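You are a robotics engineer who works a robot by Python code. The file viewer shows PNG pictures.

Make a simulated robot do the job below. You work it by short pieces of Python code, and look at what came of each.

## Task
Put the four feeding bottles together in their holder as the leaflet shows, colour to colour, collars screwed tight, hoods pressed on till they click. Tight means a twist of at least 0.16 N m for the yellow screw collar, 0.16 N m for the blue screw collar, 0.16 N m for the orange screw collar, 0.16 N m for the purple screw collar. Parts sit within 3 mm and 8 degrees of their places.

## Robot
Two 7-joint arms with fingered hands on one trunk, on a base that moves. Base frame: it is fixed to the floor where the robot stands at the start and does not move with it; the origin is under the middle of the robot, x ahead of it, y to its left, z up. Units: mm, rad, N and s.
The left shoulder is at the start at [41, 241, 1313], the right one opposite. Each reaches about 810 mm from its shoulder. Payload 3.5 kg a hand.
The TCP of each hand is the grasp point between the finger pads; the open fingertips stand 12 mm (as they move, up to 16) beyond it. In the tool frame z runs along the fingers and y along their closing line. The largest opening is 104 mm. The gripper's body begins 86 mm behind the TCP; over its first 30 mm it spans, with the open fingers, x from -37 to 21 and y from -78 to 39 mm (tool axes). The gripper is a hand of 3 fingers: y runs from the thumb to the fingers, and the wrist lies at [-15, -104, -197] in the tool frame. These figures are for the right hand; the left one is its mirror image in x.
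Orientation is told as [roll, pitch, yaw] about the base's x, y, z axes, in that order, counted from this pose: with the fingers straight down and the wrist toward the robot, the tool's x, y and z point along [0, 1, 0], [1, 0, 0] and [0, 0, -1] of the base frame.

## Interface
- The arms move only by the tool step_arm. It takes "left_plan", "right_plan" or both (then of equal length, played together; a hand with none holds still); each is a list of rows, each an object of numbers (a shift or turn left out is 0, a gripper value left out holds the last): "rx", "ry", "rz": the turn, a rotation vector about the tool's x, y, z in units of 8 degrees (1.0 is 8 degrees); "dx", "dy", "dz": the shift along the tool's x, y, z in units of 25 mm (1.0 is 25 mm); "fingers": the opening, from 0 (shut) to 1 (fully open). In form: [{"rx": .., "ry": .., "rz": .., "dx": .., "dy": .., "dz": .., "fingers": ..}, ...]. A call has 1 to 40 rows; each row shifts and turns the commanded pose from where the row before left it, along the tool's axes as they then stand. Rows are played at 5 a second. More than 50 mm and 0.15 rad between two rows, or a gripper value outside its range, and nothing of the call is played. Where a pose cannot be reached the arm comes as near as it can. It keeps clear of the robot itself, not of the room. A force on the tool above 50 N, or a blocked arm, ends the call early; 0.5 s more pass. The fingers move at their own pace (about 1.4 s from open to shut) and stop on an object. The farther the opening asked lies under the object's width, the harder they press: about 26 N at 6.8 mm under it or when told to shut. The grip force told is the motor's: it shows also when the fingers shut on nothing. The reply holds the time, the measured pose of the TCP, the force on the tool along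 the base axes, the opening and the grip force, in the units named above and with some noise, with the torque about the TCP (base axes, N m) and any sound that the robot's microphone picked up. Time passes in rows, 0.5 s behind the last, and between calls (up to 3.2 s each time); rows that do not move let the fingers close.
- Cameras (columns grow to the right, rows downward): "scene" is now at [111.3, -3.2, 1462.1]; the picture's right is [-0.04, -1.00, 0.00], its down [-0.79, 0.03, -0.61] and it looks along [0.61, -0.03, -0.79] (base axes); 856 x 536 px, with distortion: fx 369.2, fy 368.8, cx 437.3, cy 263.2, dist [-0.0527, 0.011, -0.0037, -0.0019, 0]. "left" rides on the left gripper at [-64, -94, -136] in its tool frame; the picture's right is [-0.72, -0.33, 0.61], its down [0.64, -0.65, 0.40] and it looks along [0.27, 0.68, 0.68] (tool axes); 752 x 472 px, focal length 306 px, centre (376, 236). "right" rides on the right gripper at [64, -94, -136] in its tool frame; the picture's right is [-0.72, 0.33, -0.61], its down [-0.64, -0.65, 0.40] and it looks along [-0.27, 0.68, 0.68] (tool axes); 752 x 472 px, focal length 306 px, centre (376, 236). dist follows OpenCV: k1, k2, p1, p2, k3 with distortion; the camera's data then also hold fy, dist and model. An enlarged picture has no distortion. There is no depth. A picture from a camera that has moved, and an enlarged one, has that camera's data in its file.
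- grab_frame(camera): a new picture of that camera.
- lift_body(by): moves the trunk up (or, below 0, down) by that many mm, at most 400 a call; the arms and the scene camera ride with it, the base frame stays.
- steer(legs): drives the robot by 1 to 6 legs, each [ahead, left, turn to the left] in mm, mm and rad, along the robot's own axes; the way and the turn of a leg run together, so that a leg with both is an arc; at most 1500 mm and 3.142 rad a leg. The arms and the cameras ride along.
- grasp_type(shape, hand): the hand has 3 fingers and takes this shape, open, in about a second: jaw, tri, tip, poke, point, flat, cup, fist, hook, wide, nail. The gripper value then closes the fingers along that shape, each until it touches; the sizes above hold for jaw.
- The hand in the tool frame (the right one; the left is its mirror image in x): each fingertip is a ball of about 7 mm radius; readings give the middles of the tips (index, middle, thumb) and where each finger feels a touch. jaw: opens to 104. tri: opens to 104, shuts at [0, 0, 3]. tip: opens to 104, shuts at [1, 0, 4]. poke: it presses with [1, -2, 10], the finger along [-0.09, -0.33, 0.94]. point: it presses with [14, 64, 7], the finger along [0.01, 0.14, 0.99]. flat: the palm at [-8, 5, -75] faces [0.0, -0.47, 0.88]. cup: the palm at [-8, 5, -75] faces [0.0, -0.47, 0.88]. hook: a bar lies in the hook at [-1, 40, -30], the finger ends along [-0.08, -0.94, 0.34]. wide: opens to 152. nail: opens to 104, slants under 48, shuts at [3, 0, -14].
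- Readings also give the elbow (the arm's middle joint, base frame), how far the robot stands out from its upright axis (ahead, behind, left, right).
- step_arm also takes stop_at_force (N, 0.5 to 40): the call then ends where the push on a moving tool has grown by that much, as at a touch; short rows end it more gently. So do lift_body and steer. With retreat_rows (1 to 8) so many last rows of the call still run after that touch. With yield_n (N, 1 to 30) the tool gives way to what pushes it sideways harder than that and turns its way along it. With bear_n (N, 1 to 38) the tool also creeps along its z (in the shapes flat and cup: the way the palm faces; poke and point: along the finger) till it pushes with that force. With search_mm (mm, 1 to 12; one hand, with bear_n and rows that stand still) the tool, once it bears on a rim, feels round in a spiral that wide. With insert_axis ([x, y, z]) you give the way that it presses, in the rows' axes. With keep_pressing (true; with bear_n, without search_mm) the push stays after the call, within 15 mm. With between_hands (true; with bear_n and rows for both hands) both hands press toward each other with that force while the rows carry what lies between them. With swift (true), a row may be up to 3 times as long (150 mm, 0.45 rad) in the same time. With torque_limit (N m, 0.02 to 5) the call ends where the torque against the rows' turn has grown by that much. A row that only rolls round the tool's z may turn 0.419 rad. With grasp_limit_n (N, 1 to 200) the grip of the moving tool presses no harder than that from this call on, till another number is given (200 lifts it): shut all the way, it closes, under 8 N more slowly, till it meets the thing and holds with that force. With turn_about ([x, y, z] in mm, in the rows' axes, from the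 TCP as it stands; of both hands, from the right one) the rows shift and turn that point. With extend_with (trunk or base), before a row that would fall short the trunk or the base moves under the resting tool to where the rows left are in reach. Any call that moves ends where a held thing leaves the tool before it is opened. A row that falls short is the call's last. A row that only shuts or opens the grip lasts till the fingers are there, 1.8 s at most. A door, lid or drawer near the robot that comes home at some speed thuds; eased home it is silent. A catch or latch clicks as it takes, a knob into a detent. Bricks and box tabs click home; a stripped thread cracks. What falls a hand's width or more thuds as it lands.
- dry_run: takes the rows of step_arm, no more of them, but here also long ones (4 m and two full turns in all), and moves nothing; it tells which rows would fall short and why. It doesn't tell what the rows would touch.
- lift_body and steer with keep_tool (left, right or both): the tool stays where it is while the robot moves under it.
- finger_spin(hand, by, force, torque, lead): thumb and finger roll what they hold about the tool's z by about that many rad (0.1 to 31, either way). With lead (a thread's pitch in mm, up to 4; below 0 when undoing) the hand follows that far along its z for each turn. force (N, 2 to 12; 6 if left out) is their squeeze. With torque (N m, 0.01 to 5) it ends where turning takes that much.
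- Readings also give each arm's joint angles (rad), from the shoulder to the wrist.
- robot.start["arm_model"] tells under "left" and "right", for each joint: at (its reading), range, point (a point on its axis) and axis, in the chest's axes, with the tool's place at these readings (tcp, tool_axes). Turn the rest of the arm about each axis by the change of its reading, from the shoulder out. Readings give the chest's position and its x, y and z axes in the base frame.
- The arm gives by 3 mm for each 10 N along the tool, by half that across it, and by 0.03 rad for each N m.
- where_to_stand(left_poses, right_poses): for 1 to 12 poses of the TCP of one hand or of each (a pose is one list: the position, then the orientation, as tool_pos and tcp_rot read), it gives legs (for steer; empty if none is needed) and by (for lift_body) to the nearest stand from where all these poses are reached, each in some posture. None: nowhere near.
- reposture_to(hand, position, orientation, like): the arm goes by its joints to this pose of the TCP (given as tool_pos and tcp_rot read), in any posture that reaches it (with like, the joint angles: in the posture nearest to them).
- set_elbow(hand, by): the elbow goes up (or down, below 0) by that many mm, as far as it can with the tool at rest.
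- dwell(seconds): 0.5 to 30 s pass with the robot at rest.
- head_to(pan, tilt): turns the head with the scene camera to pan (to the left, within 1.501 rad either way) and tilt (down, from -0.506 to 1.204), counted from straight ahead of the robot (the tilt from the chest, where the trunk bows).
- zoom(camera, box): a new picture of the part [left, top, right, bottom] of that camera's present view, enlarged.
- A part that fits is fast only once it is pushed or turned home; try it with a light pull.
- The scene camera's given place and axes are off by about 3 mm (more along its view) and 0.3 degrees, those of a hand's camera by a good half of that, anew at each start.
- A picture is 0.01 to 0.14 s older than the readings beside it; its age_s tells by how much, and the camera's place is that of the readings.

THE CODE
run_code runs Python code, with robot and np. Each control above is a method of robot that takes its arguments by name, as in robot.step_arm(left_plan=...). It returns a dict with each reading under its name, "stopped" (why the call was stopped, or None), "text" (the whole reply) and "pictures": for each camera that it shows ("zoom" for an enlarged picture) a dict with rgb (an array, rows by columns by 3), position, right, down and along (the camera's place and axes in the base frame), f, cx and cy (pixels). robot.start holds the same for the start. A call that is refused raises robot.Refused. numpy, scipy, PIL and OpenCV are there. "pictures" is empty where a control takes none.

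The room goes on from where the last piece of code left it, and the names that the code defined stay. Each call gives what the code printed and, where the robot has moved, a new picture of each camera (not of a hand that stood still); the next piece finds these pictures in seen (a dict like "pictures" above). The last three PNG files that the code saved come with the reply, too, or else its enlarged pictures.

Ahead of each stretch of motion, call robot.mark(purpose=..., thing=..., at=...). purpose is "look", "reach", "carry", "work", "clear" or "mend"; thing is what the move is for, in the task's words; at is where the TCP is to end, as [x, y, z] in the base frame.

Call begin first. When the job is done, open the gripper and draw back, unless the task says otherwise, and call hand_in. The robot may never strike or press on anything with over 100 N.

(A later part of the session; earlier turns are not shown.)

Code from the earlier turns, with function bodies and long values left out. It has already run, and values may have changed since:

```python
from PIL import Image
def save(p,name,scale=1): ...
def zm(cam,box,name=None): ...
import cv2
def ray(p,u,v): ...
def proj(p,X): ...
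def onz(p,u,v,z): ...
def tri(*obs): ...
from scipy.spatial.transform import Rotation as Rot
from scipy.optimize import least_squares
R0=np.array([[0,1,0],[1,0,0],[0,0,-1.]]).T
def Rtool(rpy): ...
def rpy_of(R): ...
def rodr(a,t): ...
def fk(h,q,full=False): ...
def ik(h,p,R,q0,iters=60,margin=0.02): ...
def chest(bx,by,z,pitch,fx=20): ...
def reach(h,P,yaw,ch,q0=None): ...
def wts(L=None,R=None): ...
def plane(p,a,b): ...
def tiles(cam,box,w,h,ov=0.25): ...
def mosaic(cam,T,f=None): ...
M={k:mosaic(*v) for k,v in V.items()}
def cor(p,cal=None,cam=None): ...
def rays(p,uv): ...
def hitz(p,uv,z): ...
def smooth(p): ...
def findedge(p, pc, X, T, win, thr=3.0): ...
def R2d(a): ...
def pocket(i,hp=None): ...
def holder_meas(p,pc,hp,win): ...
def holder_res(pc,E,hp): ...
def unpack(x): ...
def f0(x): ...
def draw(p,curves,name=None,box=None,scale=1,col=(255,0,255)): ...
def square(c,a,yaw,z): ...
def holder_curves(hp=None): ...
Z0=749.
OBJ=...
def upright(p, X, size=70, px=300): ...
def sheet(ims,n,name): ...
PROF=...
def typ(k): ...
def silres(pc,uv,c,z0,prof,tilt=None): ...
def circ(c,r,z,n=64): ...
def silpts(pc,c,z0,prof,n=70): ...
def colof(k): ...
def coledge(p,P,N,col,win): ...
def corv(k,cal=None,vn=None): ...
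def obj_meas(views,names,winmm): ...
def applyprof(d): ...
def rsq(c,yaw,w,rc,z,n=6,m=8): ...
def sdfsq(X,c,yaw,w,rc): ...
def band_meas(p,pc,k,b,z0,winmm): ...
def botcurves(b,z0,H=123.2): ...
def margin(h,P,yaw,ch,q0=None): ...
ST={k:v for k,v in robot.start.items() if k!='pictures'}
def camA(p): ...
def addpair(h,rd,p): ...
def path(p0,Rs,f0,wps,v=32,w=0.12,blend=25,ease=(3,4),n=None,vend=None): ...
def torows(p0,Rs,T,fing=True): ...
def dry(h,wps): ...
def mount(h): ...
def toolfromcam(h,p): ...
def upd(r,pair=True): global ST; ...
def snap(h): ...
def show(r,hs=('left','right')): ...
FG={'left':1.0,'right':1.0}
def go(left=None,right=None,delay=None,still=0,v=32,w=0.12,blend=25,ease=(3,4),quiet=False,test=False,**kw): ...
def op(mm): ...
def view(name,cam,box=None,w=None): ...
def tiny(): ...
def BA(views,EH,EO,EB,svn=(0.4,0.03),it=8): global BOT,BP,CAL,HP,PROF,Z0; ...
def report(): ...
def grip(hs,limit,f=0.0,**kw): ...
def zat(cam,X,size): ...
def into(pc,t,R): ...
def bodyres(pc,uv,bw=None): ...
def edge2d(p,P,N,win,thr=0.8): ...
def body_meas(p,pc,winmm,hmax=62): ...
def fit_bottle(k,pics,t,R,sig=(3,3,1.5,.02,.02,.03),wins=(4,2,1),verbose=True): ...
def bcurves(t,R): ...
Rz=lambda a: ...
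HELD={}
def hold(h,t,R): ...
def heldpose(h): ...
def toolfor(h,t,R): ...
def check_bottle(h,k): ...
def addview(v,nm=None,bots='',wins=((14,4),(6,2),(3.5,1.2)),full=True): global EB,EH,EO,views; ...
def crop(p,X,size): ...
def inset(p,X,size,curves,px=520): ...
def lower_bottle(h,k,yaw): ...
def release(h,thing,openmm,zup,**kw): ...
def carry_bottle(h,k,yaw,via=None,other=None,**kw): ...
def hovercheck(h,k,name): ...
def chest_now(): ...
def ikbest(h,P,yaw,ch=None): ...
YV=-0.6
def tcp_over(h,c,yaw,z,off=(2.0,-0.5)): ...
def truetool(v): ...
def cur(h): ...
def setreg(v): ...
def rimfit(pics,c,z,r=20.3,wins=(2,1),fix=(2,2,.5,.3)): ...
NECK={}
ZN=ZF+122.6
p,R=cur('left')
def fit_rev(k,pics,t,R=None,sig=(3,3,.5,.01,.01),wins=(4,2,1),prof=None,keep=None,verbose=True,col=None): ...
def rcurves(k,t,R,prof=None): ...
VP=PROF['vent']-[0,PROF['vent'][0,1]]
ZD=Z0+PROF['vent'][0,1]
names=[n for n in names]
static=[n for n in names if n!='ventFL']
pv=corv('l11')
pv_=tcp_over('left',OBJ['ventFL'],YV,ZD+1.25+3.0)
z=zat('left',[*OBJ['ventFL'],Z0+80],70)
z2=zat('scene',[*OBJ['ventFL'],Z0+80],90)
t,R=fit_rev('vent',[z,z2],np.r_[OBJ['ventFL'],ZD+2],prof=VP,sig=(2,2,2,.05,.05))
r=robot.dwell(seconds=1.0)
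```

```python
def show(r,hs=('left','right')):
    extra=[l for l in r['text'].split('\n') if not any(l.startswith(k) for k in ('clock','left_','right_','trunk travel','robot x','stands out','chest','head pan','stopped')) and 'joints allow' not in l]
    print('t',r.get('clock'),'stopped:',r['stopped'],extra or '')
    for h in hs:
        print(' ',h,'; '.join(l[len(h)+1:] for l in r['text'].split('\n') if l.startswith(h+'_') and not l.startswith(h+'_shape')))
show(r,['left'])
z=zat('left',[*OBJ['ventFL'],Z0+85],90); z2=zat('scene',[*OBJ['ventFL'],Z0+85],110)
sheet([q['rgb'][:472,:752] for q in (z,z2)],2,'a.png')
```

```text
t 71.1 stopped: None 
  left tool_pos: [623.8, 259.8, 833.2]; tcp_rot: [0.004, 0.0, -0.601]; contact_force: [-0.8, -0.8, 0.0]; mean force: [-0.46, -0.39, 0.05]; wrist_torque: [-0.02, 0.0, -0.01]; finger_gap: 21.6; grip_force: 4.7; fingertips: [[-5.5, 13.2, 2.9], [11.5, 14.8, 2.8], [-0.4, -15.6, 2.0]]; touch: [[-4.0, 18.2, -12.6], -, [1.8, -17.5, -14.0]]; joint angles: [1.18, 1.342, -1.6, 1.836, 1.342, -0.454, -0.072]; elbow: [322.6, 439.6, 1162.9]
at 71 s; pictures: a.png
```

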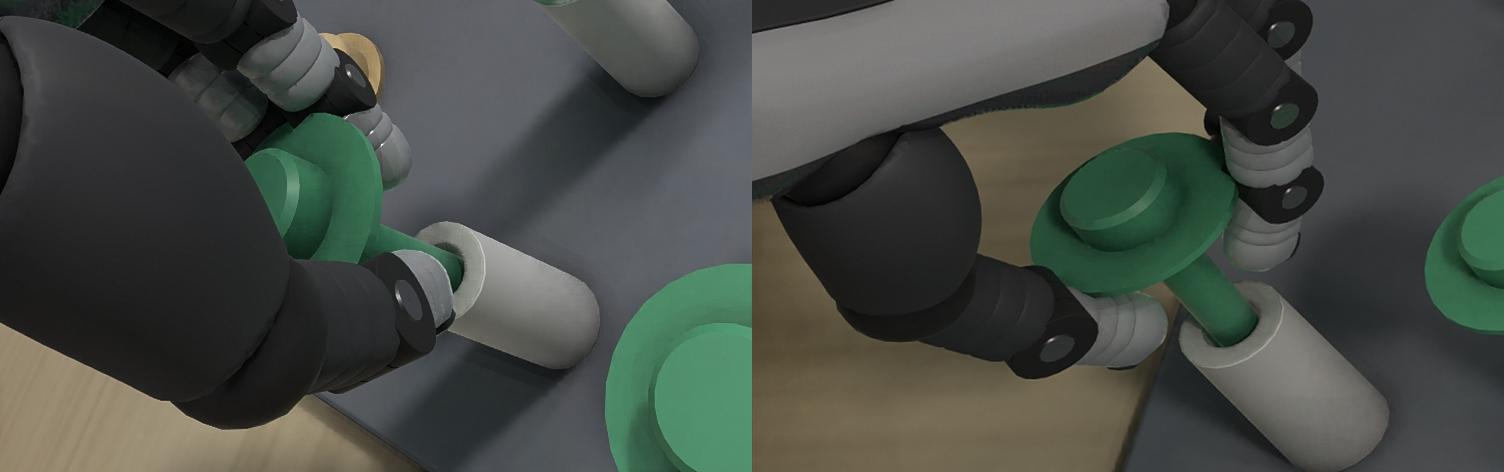

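```python
t,R=fit_rev('vent',[z,z2],np.r_[OBJ['ventFL']+[1,0],ZD+17],prof=VP,sig=(3,3,3,.05,.05),wins=(6,4,2,1)); hold('left',t,R)
robot.mark(purpose='mend',thing='green vent',at=(pv_+[0,0,40]).round().tolist())
r=robot.step_arm(left_plan=[{'fingers':op(v)} for v in (26,31,36,42,48)]+[{'dz':-10/25},{'dz':-18/25},{'dz':-12/25}]); upd(r); FG['left']=op(48); show(r,['left'])
r=robot.grasp_type(shape='nail',hand='left'); upd(r); FG['left']=1.0; show(r,['left'])
p,R=cur('left')
z=zat('left',p,150); z2=zat('scene',p,150)
sheet([q['rgb'][:472,:752] for q in (z,z2)],2,'a.png')
```

```text
vent d [ 2.731  1.99   0.391 -0.028  0.069] n [40, 97] med 0.09 sd [0.155 0.125 0.194 0.006 0.006]
left held: base [628.6 265.2 845.6] [-0.0284  0.0695 -0.001 ] in tool [  6.4   0.5 -12.7]
t 74.6 stopped: None 
  left tool_pos: [624.4, 260.9, 873.7]; tcp_rot: [0.006, 0.0, -0.601]; contact_force: [-0.5, -0.2, -0.2]; wrist_torque: [-0.03, -0.02, -0.03]; finger_gap: 47.4; grip_force: 0.0; fingertips: [[-6.6, 31.3, 3.8], [11.2, 31.3, 3.5], [-0.1, -31.5, 3.2]]; joint angles: [1.236, 1.403, -1.546, 1.916, 1.389, -0.557, -0.075]; elbow: [312.1, 444.6, 1178.0]
t 75.6 stopped: None 
  left tool_pos: [624.3, 261.0, 873.3]; tcp_rot: [0.004, 0.0, -0.601]; contact_force: [0.3, -0.3, -0.7]; wrist_torque: [0.0, 0.0, 0.04]; finger_gap: 98.7; grip_force: 0.0; fingertips: [[-0.3, 58.0, 1.8], [9.0, -3.0, -42.9], [0.5, -58.6, 1.9]]; joint angles: [1.236, 1.403, -1.546, 1.915, 1.391, -0.557, -0.077]; elbow: [312.1, 444.6, 1178.0]
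at 76 s; pictures: scene, left, a.png
```

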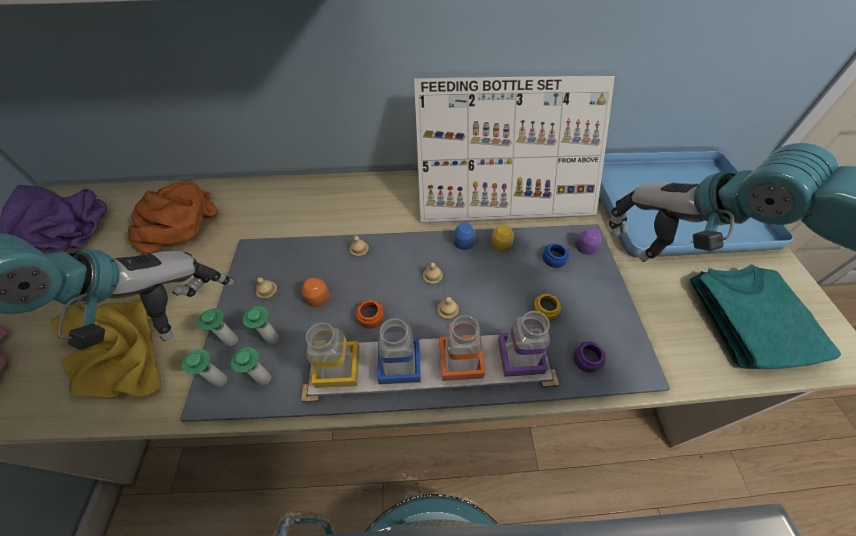

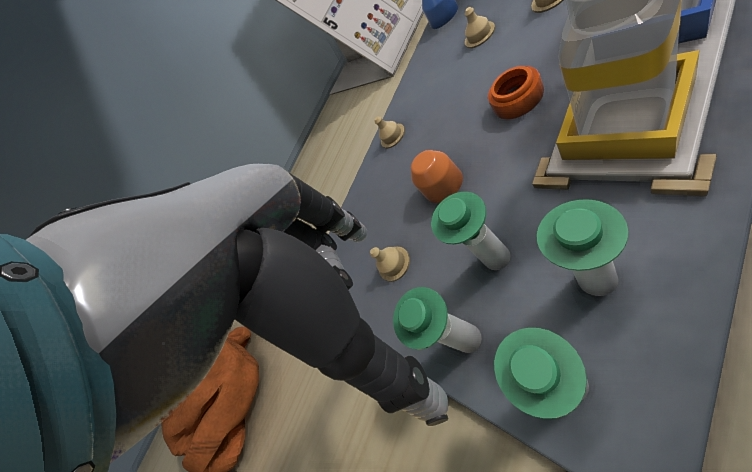

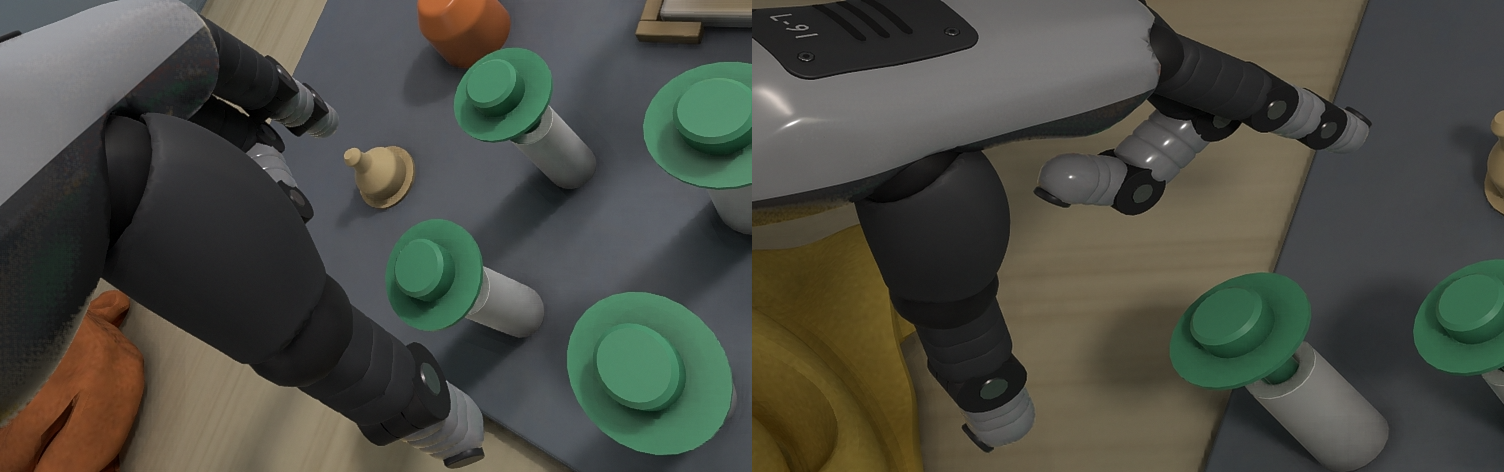

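```python
t,R=fit_rev('vent',[z,z2],np.r_[OBJ['ventFL'],ZD],prof=VP); OBJ['ventFL']=t[:2]
pv_=tcp_over('left',OBJ['ventFL'],YV,ZD+2.5+24,off=(-1.5,0))
r=go(left=[(pv_,YV,op(28))],v=5,ease=(1,1),still=2)
p,R=cur('left'); print(p-pv_)
z=zat('left',p,80); z2=zat('scene',p,80)
tips=[np.array(x)@R.T+p for x in ST['left_fingertips']]
sheet([draw(q,tips)[:472,:752] for q in (z,z2)],2,'a.png')
```

```text
vent d [ 3.680e-01  1.008e+00 -2.330e-01  0.000e+00  1.000e-03] n [120, 111] med 0.17 sd [0.119 0.077 0.169 0.006 0.006]
t 77.5 stopped: None 
  left tool_pos: [626.9, 265.5, 854.8]; tcp_rot: [-0.004, -0.002, -0.6]; contact_force: [0.5, -0.6, -0.2]; mean force: [0.13, 0.03, -0.04]; wrist_torque: [0.0, 0.01, 0.0]; finger_gap: 30.6; grip_force: 2.0; fingertips: [[-2.0, 21.0, -13.6], [9.2, -3.9, -46.7], [-2.0, -24.0, -15.4]]; joint angles: [1.201, 1.375, -1.56, 1.859, 1.417, -0.506, -0.124]; elbow: [316.7, 439.4, 1170.3]
[ 0.54768334 -0.11585281  0.25283492]
at 77 s; pictures: scene, left, a.png
```

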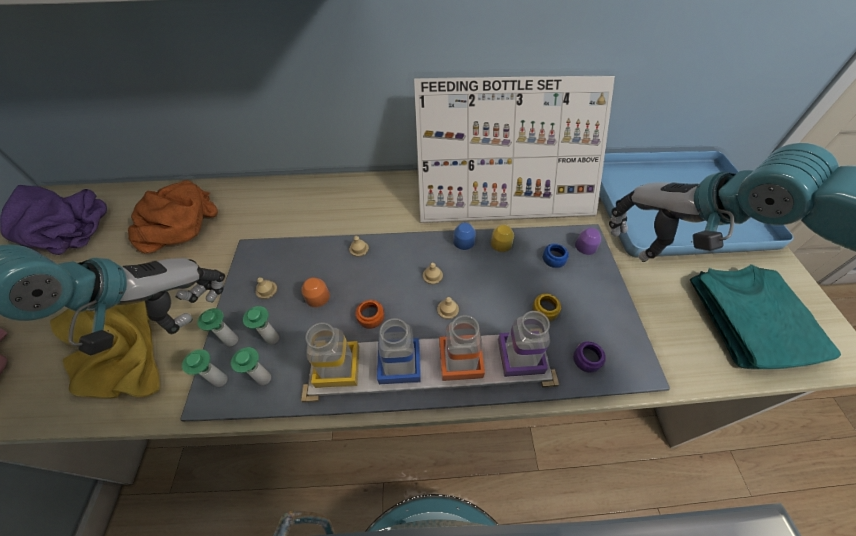

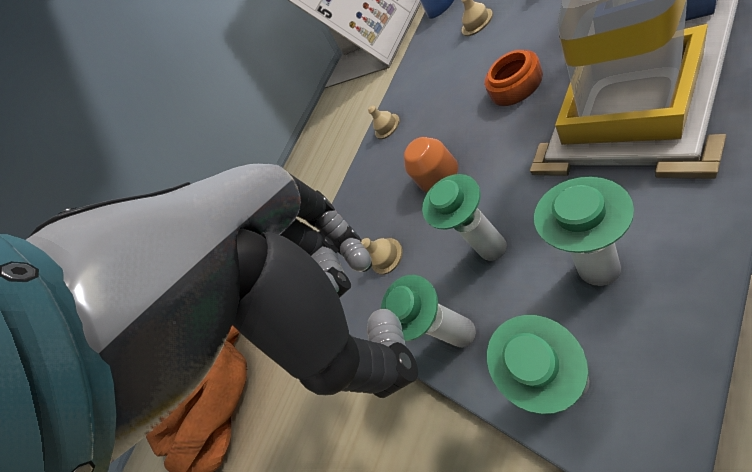

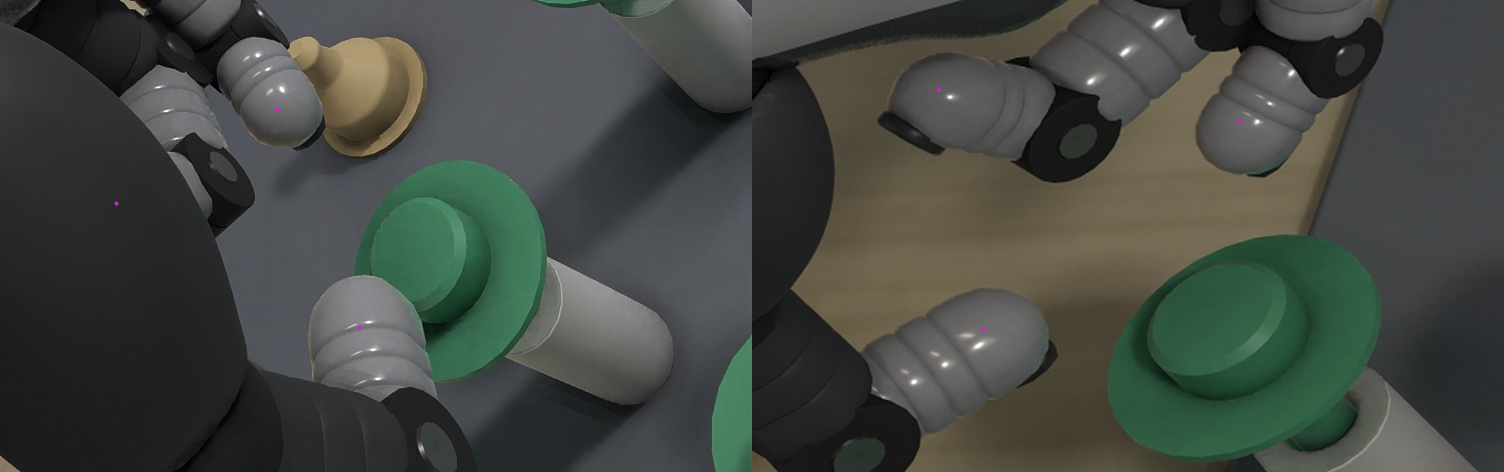

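```python
pg=tcp_over('left',OBJ['ventFL'],YV,ZD+2.5-11,off=(-2.0,-1.0))
robot.mark(purpose='reach',thing='green vent',at=(pg+[0,0,5]).round().tolist())
r=go(left=[(pg+[0,0,22],YV,op(25)),(pg,None,None)],v=4,blend=3,ease=(0,0),stop_at_force=1.5)
p,R=cur('left'); print(p-pg, 'disc top in tool z',p[2]-ZD-2.5)
z=zat('left',p+[0,0,8],80); z2=zat('scene',p+[0,0,8],80)
sheet([q['rgb'][:472,:752] for q in (z,z2)],2,'a.png')
```

```text
t 79.9 stopped: stopped in row 9 (left hand): the force on the tool changed by as much as was asked; the commanded pose now lies on the row's line, as far along as the tool got 
  left tool_pos: [627.8, 264.1, 825.0]; tcp_rot: [0.003, 0.002, -0.607]; contact_force: [0.5, -0.3, 0.3]; wrist_torque: [-0.01, 0.01, 0.0]; finger_gap: 25.4; grip_force: 0.1; fingertips: [[-1.8, 20.5, -12.8], [9.2, -3.9, -46.7], [-2.7, -19.9, -15.0]]; touch: [[-6.5, 16.6, -5.5], -, -]; joint angles: [1.145, 1.326, -1.578, 1.796, 1.393, -0.442, -0.141]; elbow: [328.7, 435.4, 1160.8]
[ 0.13933384 -1.0795543   4.80199623] disc top in tool z -6.198003772489301
at 80 s; pictures: scene, left, a.png
```

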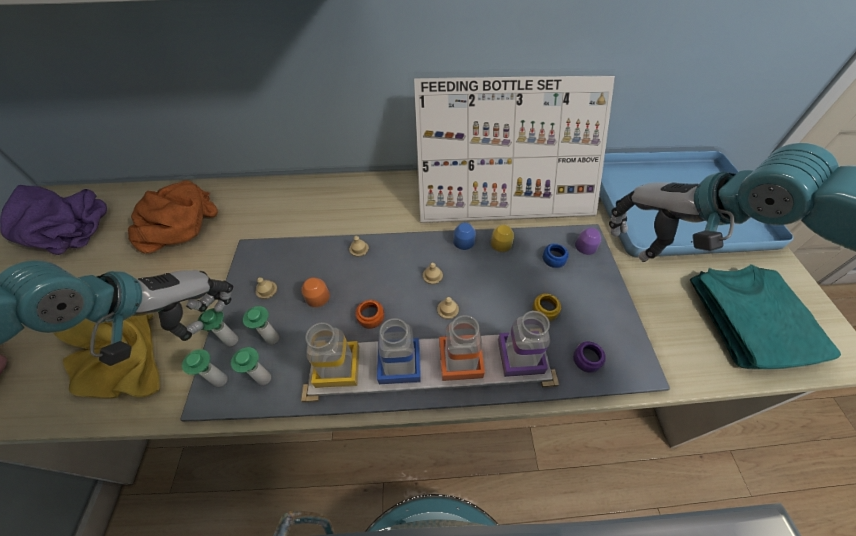

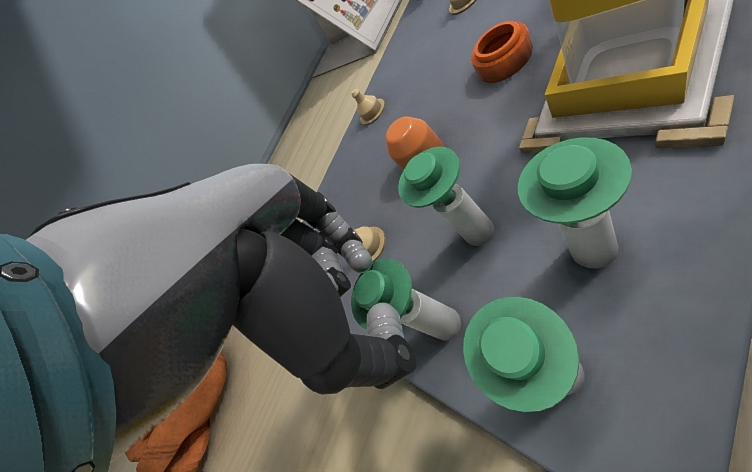

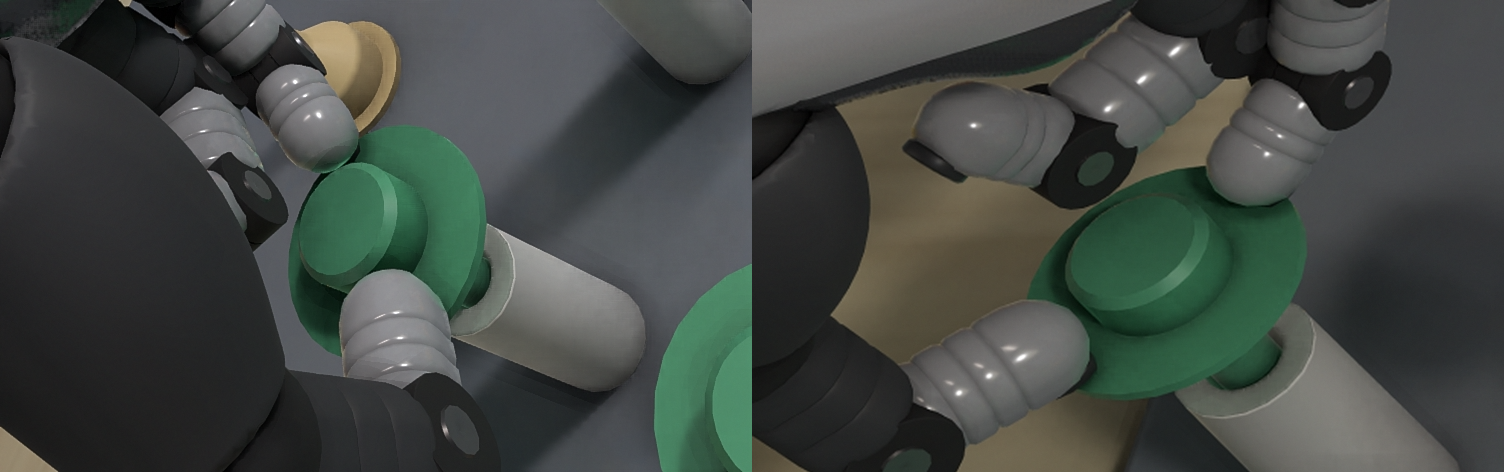

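```python
r=robot.step_arm(left_plan=[{'fingers':0.}],grasp_limit_n=5,bear_n=2); upd(r); FG['left']=0.; show(r,['left'])
p,R=cur('left'); print(p)
z=zat('left',p+[0,0,8],80); z2=zat('scene',p+[0,0,8],80)
t,Rv=fit_rev('vent',[z,z2],np.r_[OBJ['ventFL'],ZD],prof=VP,sig=(3,3,1,.05,.05)); hold('left',t,Rv)
sheet([draw(q,rcurves('vent',t,Rv,VP))[:472,:752] for q in (z,z2)],2,'a.png')
```

```text
t 81.5 stopped: None 
  left tool_pos: [628.6, 264.0, 824.3]; tcp_rot: [0.003, 0.0, -0.607]; contact_force: [0.4, 0.0, 2.9]; wrist_torque: [-0.01, 0.02, 0.0]; finger_gap: 15.8; grip_force: 5.2; fingertips: [[-2.3, 15.4, -13.4], [8.9, -3.8, -56.8], [-3.2, -16.4, -15.3]]; touch: [[-3.0, 11.0, -12.1], -, [-2.3, -10.9, -12.3]]; joint angles: [1.143, 1.325, -1.578, 1.792, 1.393, -0.44, -0.143]; elbow: [327.3, 438.8, 1158.3]
[627.639658   264.524832   823.80603408]
vent d [-0.406 -0.657 -0.656  0.039  0.047] n [77, 70] med 0.13 sd [0.193 0.098 0.222 0.009 0.008]
left held: base [624.8 263.5 827.6] [0.0391 0.0467 0.0009] in tool [-2.4 -1.7 -3.8]
at 82 s; pictures: scene, left, a.png
```

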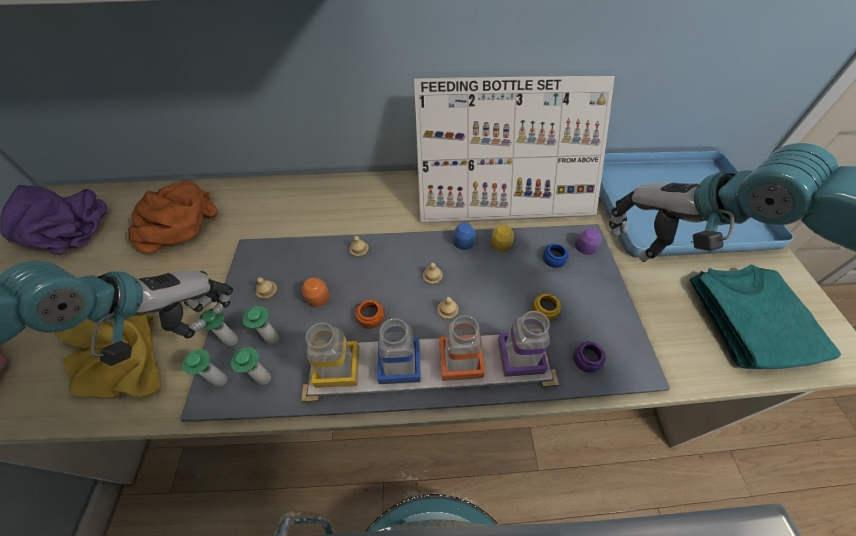

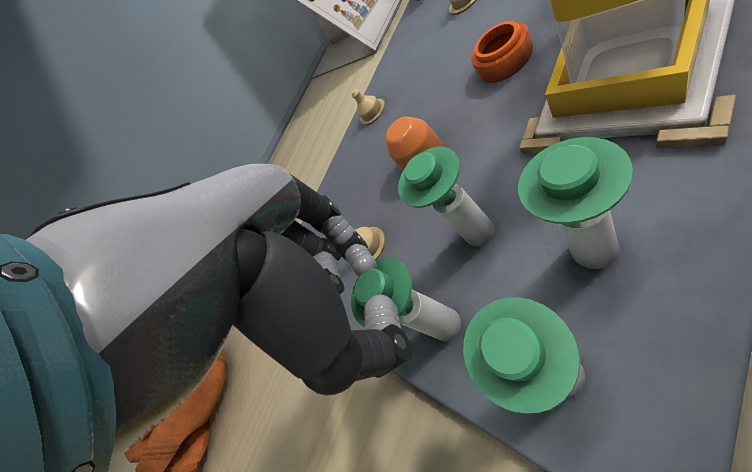

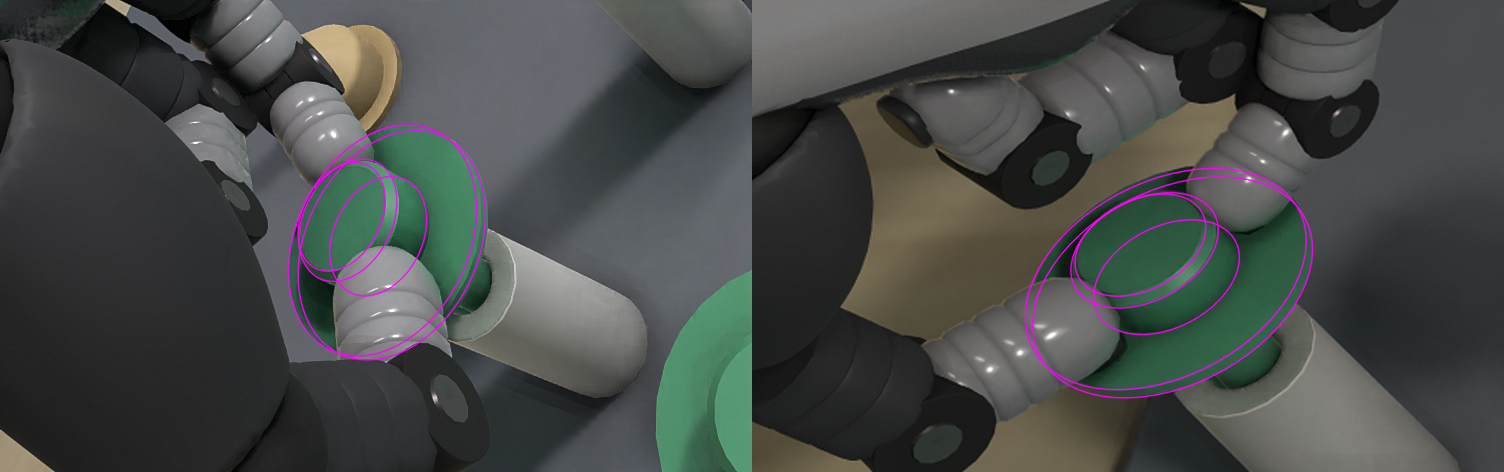

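```python
robot.mark(purpose='carry',thing='green vent',at=[*NECK['P'].round(),round(ZN-4)])
p,R=cur('left')
r=go(left=[(p+[0,0,35],None,None)],v=8,ease=(1,1),still=4)
p,R=cur('left'); t,Rv=heldpose('left')
z=zat('left',p+[0,0,-5],100); z2=zat('scene',p+[0,0,-10],110)
t,Rv=fit_rev('vent',[z,z2],t,Rv,prof=VP,sig=(3,3,2,.05,.05)); hold('left',t,Rv)
sheet([draw(q,rcurves('vent',t,Rv,VP))[:472,:752] for q in (z,z2)],2,'a.png')
```

```text
t 83.6 stopped: None 
  left tool_pos: [626.7, 263.2, 857.3]; tcp_rot: [0.003, 0.002, -0.607]; contact_force: [-0.4, -0.2, 0.2]; mean force: [-0.01, 0.34, 0.01]; wrist_torque: [0.0, -0.04, 0.0]; finger_gap: 15.2; grip_force: 4.8; fingertips: [[-2.9, 14.5, -13.4], [8.9, -3.8, -56.8], [-3.2, -16.4, -15.3]]; touch: [[-2.2, 9.7, -13.1], -, [-3.0, -11.1, -15.0]]; joint angles: [1.189, 1.377, -1.534, 1.866, 1.414, -0.524, -0.129]; elbow: [321.4, 441.7, 1170.5]
vent d [ 1.817  0.987 -1.605 -0.013 -0.038] n [80, 72] med 0.14 sd [0.168 0.09  0.196 0.007 0.007]
left held: base [625.8 264.7 859.1] [ 0.0264  0.0107 -0.0015] in tool [-0.6 -0.8 -2.1]
at 84 s; pictures: scene, left, a.png
```

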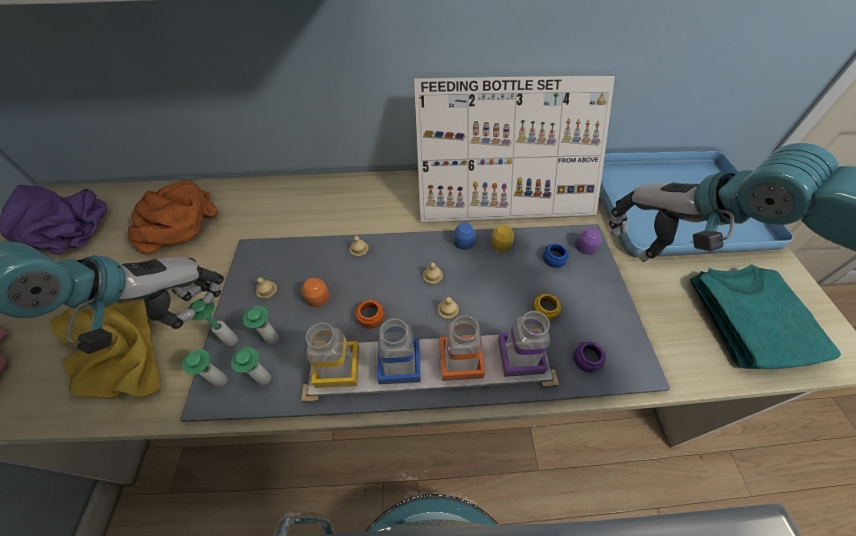

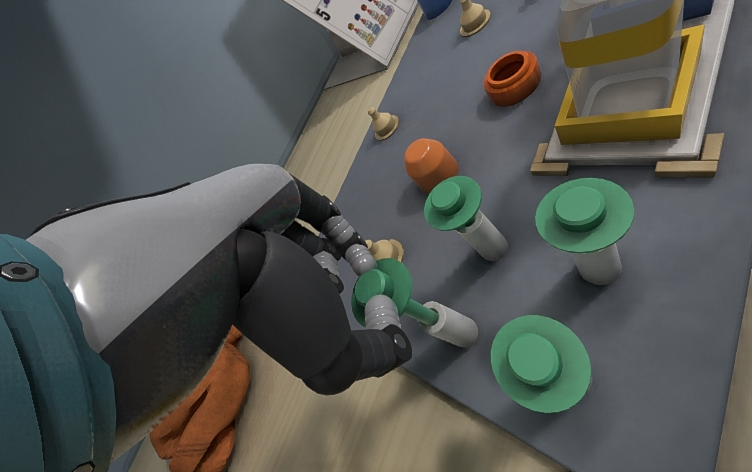

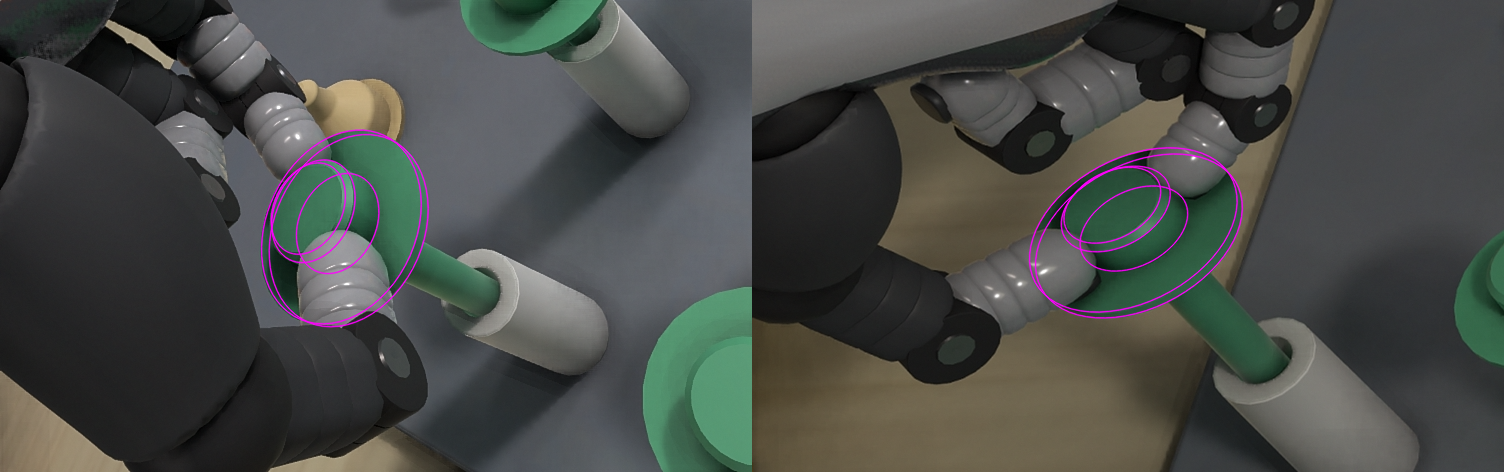

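```python
def intool(h,p,t,R):
    pp,Rt=toolfromcam(h,snap(h)); return Rt.T@(t-pp),Rot.from_matrix(Rt.T@R@R0).as_rotvec()
bx=[300,230,460,340]
A=robot.zoom(camera='left',box=bx)['pictures']['zoom']
r=robot.dwell(seconds=2.0); upd(r); show(r,['left'])
B=robot.zoom(camera='left',box=bx)['pictures']['zoom']
for q in (A,B):
    q['cam']='left'; tt,RR=fit_rev('vent',[cor(q)],t,Rv,prof=VP,sig=(3,3,2,.03,.03)); pp,Rt=toolfromcam('left',q); print((Rt.T@(tt-pp)).round(2))
ga,gb=[cv2.cvtColor(q['rgb'],cv2.COLOR_RGB2GRAY) for q in (A,B)]
sheet([A['rgb'],np.stack([ga,gb,gb],-1)],2,'a.png')
```

```text
t 85.6 stopped: None 
  left tool_pos: [626.7, 263.1, 857.2]; tcp_rot: [0.003, 0.002, -0.607]; contact_force: [-0.2, 0.2, 0.5]; mean force: [0.04, -0.3, -0.03]; wrist_torque: [0.0, -0.03, 0.04]; finger_gap: 15.2; grip_force: 5.0; fingertips: [[-2.9, 14.5, -13.4], [8.9, -3.8, -56.8], [-3.2, -16.4, -15.3]]; touch: [[-1.6, 10.4, -13.0], -, [-2.1, -11.2, -14.0]]; joint angles: [1.189, 1.377, -1.534, 1.866, 1.414, -0.524, -0.129]; elbow: [321.4, 441.7, 1170.5]
vent d [-0.709  0.106  0.961  0.014  0.014] n [81] med 0.04 sd [0.537 0.103 0.597 0.011 0.009]
[-2.22 -0.66 -3.46]
vent d [-0.719  0.095  0.944  0.014  0.013] n [81] med 0.04 sd [0.537 0.103 0.597 0.011 0.009]
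[-2.21 -0.66 -3.46]
at 86 s; pictures: scene, a.png
```

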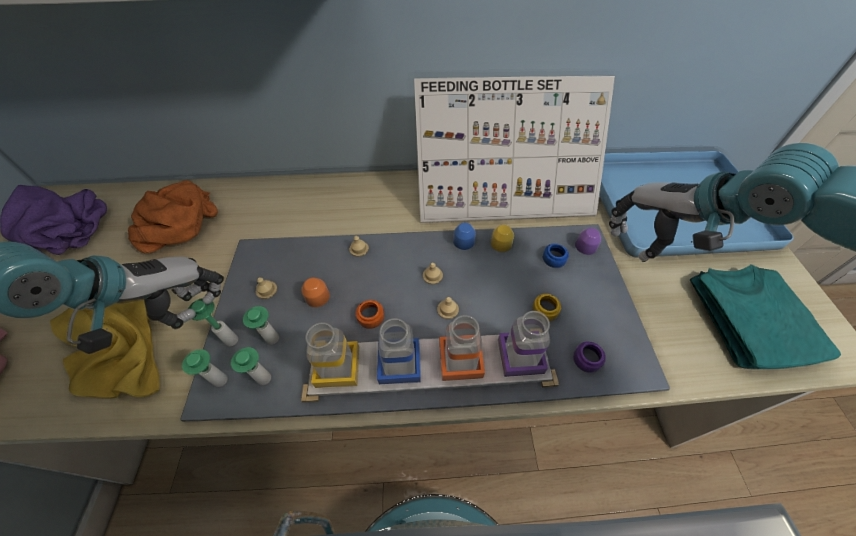

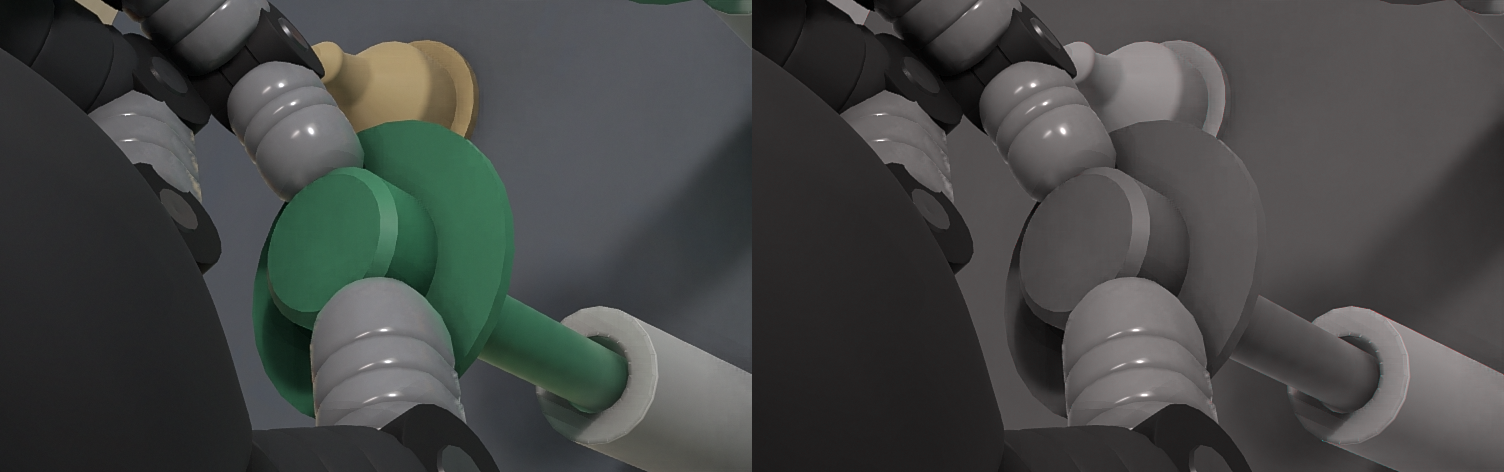

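```python
VP2=np.vstack([[[4.75,-79],[4.75,-.05]],VP])
p,R=cur('left'); zz=zat('left',p+[0,0,-10],100)
t,Rv=fit_rev('vent',[zz],tt,RR,prof=VP2,sig=(1,1,.7,.03,.03),wins=(2,1)); pp,Rt=toolfromcam('left',zz if False else snap('left')); HELD['left']=(Rt.T@(t-pp),Rt.T@Rv); print(HELD['left'][0],Rot.from_matrix(Rv).as_euler('xyz'))
def tool_upright(h,t,yaw):
    """tool pose with about that yaw so that the held turned part stands upright with its origin at t"""
    Rt=Rtool([0,0,yaw]); a=Rt@HELD[h][1][:,2]; ax=np.cross(a,[0,0,1.]); Rt=Rot.from_rotvec(ax/np.linalg.norm(ax)*np.arcsin(np.linalg.norm(ax))).as_matrix()@Rt
    return np.array(t,float)-Rt@HELD[h][0],Rt
NECK={'Y':np.array([563.3,60.4]),'B':np.array([566.8,-45.5]),'O':np.array([568.0,-149.3]),'P':np.array([571.0,-254.2])}
pe,Re=tool_upright('left',[*NECK['P'],ZN+90],YV)
W=[(p+[0,0,50],None,None),([p[0]-5,p[1]-25,pe[2]+8],None,None),([585,60,pe[2]+12],Re,None),(pe+[0,0,10],None,None),(pe,None,None)]
r=go(left=W,v=30,ease=(5,4),blend=20)
p,R=cur('left'); t,Rv=heldpose('left')
z=zat('left',p+[0,0,-45],170); z2=zat('scene',p+[0,0,-50],170)
sheet([draw(q,rcurves('vent',t,Rv,VP2)+[circ(NECK['P'],20.3,ZN)])[:472,:752] for q in (z,z2)],2,'a.png')
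```

```text
vent d [-0.165  0.011  0.199 -0.017 -0.   ] n [63] med 0.08 sd [0.43  0.127 0.472 0.006 0.009]
[-2.29673888 -0.80363756 -3.65820117] [ 0.02266244  0.02337148 -0.0016418 ]
t 91.3 stopped: None 
  left tool_pos: [574.0, -253.0, 970.7]; tcp_rot: [-0.006, -0.029, -0.598]; contact_force: [-0.2, -0.1, 0.1]; wrist_torque: [0.01, 0.03, -0.03]; finger_gap: 15.7; grip_force: 5.1; fingertips: [[-2.9, 15.3, -13.9], [9.1, -3.0, -57.6], [-3.2, -16.4, -15.3]]; touch: [[-2.1, 10.1, -12.6], -, [-2.0, -11.2, -14.2]]; joint angles: [1.485, -0.077, -1.553, 1.756, 0.738, -1.408, 1.258]; elbow: [533.8, 99.3, 1152.3]
at 91 s; pictures: scene, left, a.png
```

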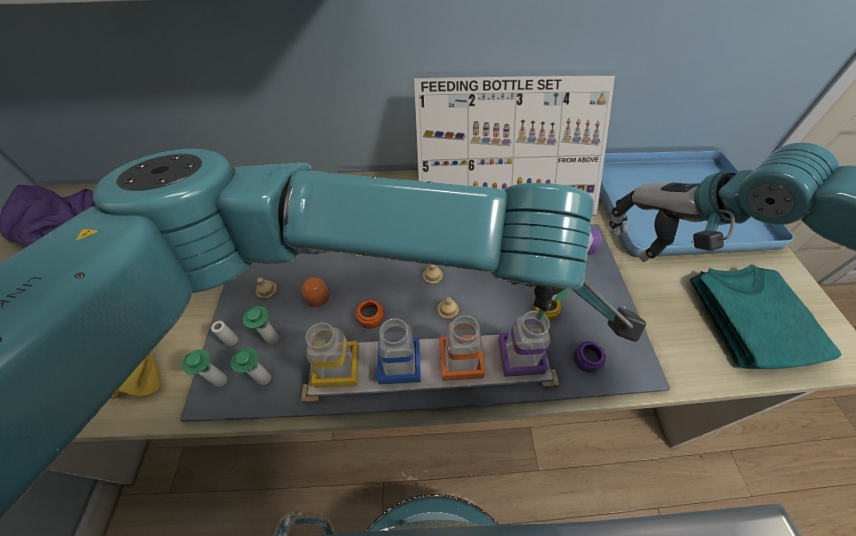

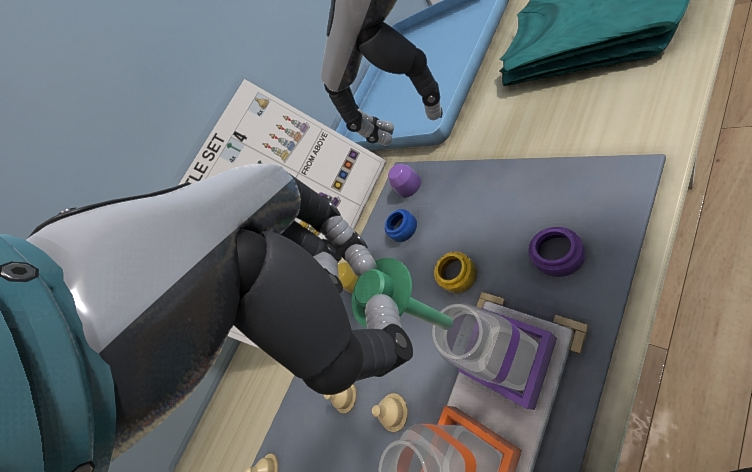

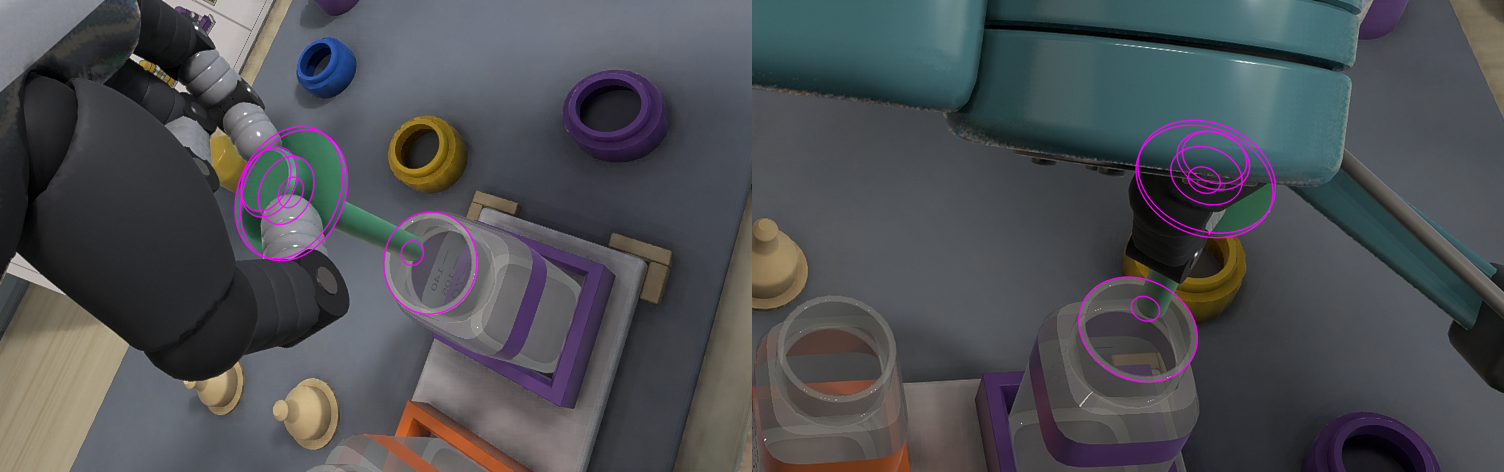

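```python
nview=[20]
def reg(h,box=None):
    nview[0]+=1; v=h[0]+str(nview[0]); view(v,h,box); addview(v,nm=static,full=False)
    if h!='scene': setreg(v)
    return corv(v)
def drop_view(v):
    M.pop(v)
pv=reg('left'); t,Rv=heldpose('left')
t,Rv=fit_rev('vent',[zz:=z],t,Rv,prof=VP2,sig=(1,1,.7,.03,.03),wins=(2,1)); pp,Rt=toolfromcam('left',snap('left')); HELD['left']=(Rt.T@(t-pp),Rt.T@Rv); print(HELD['left'][0],Rot.from_matrix(Rv).as_euler('xyz'))
x,e=rimfit([pv],NECK['P'],ZN,wins=(1.2,.7),fix=(2,2,.3,.1)); print('rim',x.round(2),e)
pe,Re=tool_upright('left',[*NECK['P'],ZN+11],YV)
r=go(left=[(pe+[0,0,55],Re,None),(pe,None,None)],v=16,ease=(2,3),blend=8)
pv=reg('left'); t,Rv=heldpose('left')
t2,R2=fit_rev('vent',[pv],t,Rv,prof=VP,sig=(.7,.7,.5,.02,.02),wins=(2,1)); print('off',(t2-np.r_[NECK['P'],ZN]).round(2),Rot.from_matrix(R2).as_euler('xyz').round(3))
Image.fromarray(inset(pv,t2,100,rcurves('vent',t2,R2,VP)+[circ(NECK['P'],20.3,ZN)],450)).save('a.png')
```

```text
l21 [-0.2  -0.32  0.   -0.   -0.01 -0.02] 68 ['teatC', 'teatD', 'colY', 'colP', 'colB', 'hoodP'] 0.1
vent d [-0.462  0.086  0.109 -0.026  0.009] n [67] med 0.1 sd [0.453 0.129 0.472 0.004 0.01 ]
[-2.52561278 -0.9507141  -4.03894477] [-0.02753844  0.00966782  0.00848629]
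rim [ 570.77 -254.22  882.99   20.26] 0.058094605714163805
t 93.3 stopped: None 
  left tool_pos: [575.8, -253.4, 889.2]; tcp_rot: [0.027, -0.018, -0.599]; contact_force: [-0.4, -0.4, -0.3]; wrist_torque: [0.0, -0.02, 0.01]; finger_gap: 15.7; grip_force: 4.9; fingertips: [[-2.9, 15.3, -13.9], [9.1, -3.0, -57.6], [-3.2, -16.4, -15.3]]; touch: [[-2.0, 9.4, -12.6], -, [-1.7, -10.5, -13.2]]; joint angles: [1.258, -0.086, -1.606, 1.656, 0.518, -1.365, 1.189]; elbow: [510.3, 94.4, 1086.0]
l22 [-0.89  0.17 -0.52 -0.02 -0.08  0.12] 53 ['teatD', 'colY', 'colP', 'colB', 'hoodP'] 0.09
vent d [ 0.004 -0.007 -0.053  0.012  0.011] n [79] med 0.04 sd [0.337 0.098 0.343 0.01  0.007]
off [ 1.01  0.2  10.46] [0.016 0.011 0.009]
at 93 s; pictures: scene, left, a.png
```

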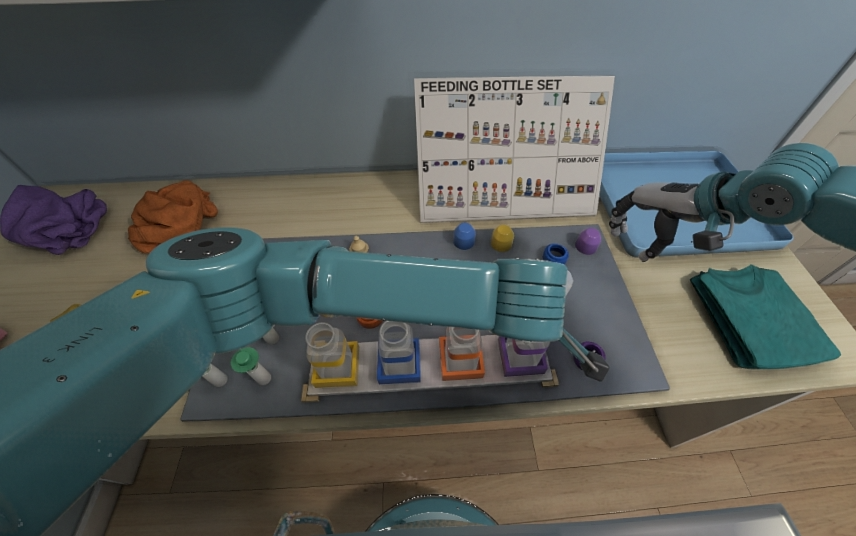

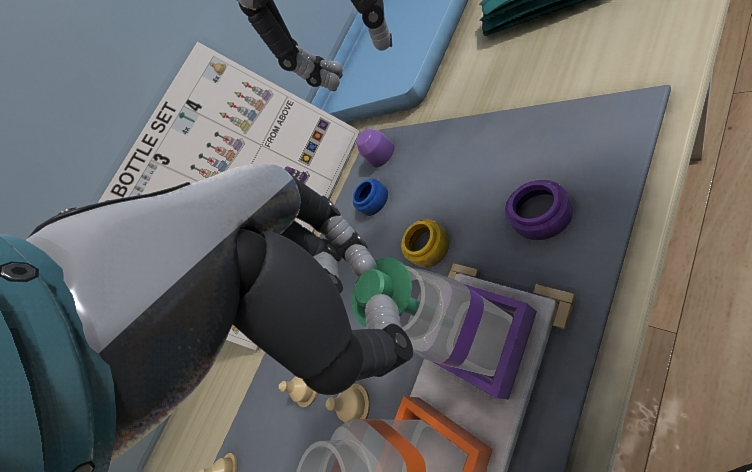

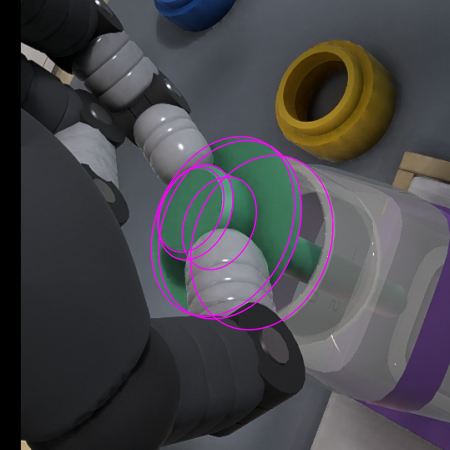

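```python
def setdown(h,t_now,target,extra=2.0,force=2.0,v=2.5,Re=None):
    p,R=cur(h); d=np.array(target,float)-t_now
    mid=p+np.r_[d[:2],d[2]*0.35]
    r=go(**{h:[(mid,Re,None),(p+d-[0,0,extra],None,None)]},v=v,blend=1,ease=(0,0),stop_at_force=force)
    p2,R2=cur(h); print('moved',(p2-p).round(2),'wanted',d.round(2)); return r,(p2-p)-d
r,e=setdown('left',t2,np.r_[NECK['P'],ZN])
pv=reg('left'); t,Rv=heldpose('left')
t2,R2=fit_rev('vent',[pv],t,Rv,prof=VP,sig=(.7,.7,.5,.02,.02),wins=(2,1)); print('off',(t2-np.r_[NECK['P'],ZN]).round(2),Rot.from_matrix(R2).as_euler('xyz').round(3))
Image.fromarray(inset(pv,t2,100,rcurves('vent',t2,R2,VP)+[circ(NECK['P'],20.3,ZN)],450)).save('a.png')
```

```text
t 94.9 stopped: None 
  left tool_pos: [573.7, -252.8, 878.1]; tcp_rot: [0.027, -0.02, -0.599]; contact_force: [1.8, 0.6, 2.6]; wrist_torque: [0.02, 0.0, 0.01]; finger_gap: 15.7; grip_force: 5.4; fingertips: [[-2.9, 15.3, -13.9], [9.1, -3.0, -57.6], [-3.2, -16.4, -15.3]]; touch: [[-1.6, 10.5, -11.8], -, [-1.5, -11.9, -13.8]]; joint angles: [1.237, -0.087, -1.623, 1.641, 0.494, -1.346, 1.194]; elbow: [506.1, 95.2, 1079.2]
moved [ -0.91  -0.62 -11.81] wanted [ -1.01  -0.2  -10.46]
l23 [-0.19 -0.02 -0.71  0.03 -0.06  0.04] 50 ['teatD', 'colY', 'colP', 'colB', 'hoodP'] 0.08
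vent d [ 0.175 -0.022 -0.037  0.01   0.018] n [89] med 0.04 sd [0.332 0.094 0.341 0.01  0.006]
off [-0.2  -0.48 -0.9 ] [0.015 0.017 0.009]
at 95 s; pictures: scene, left, a.png
```

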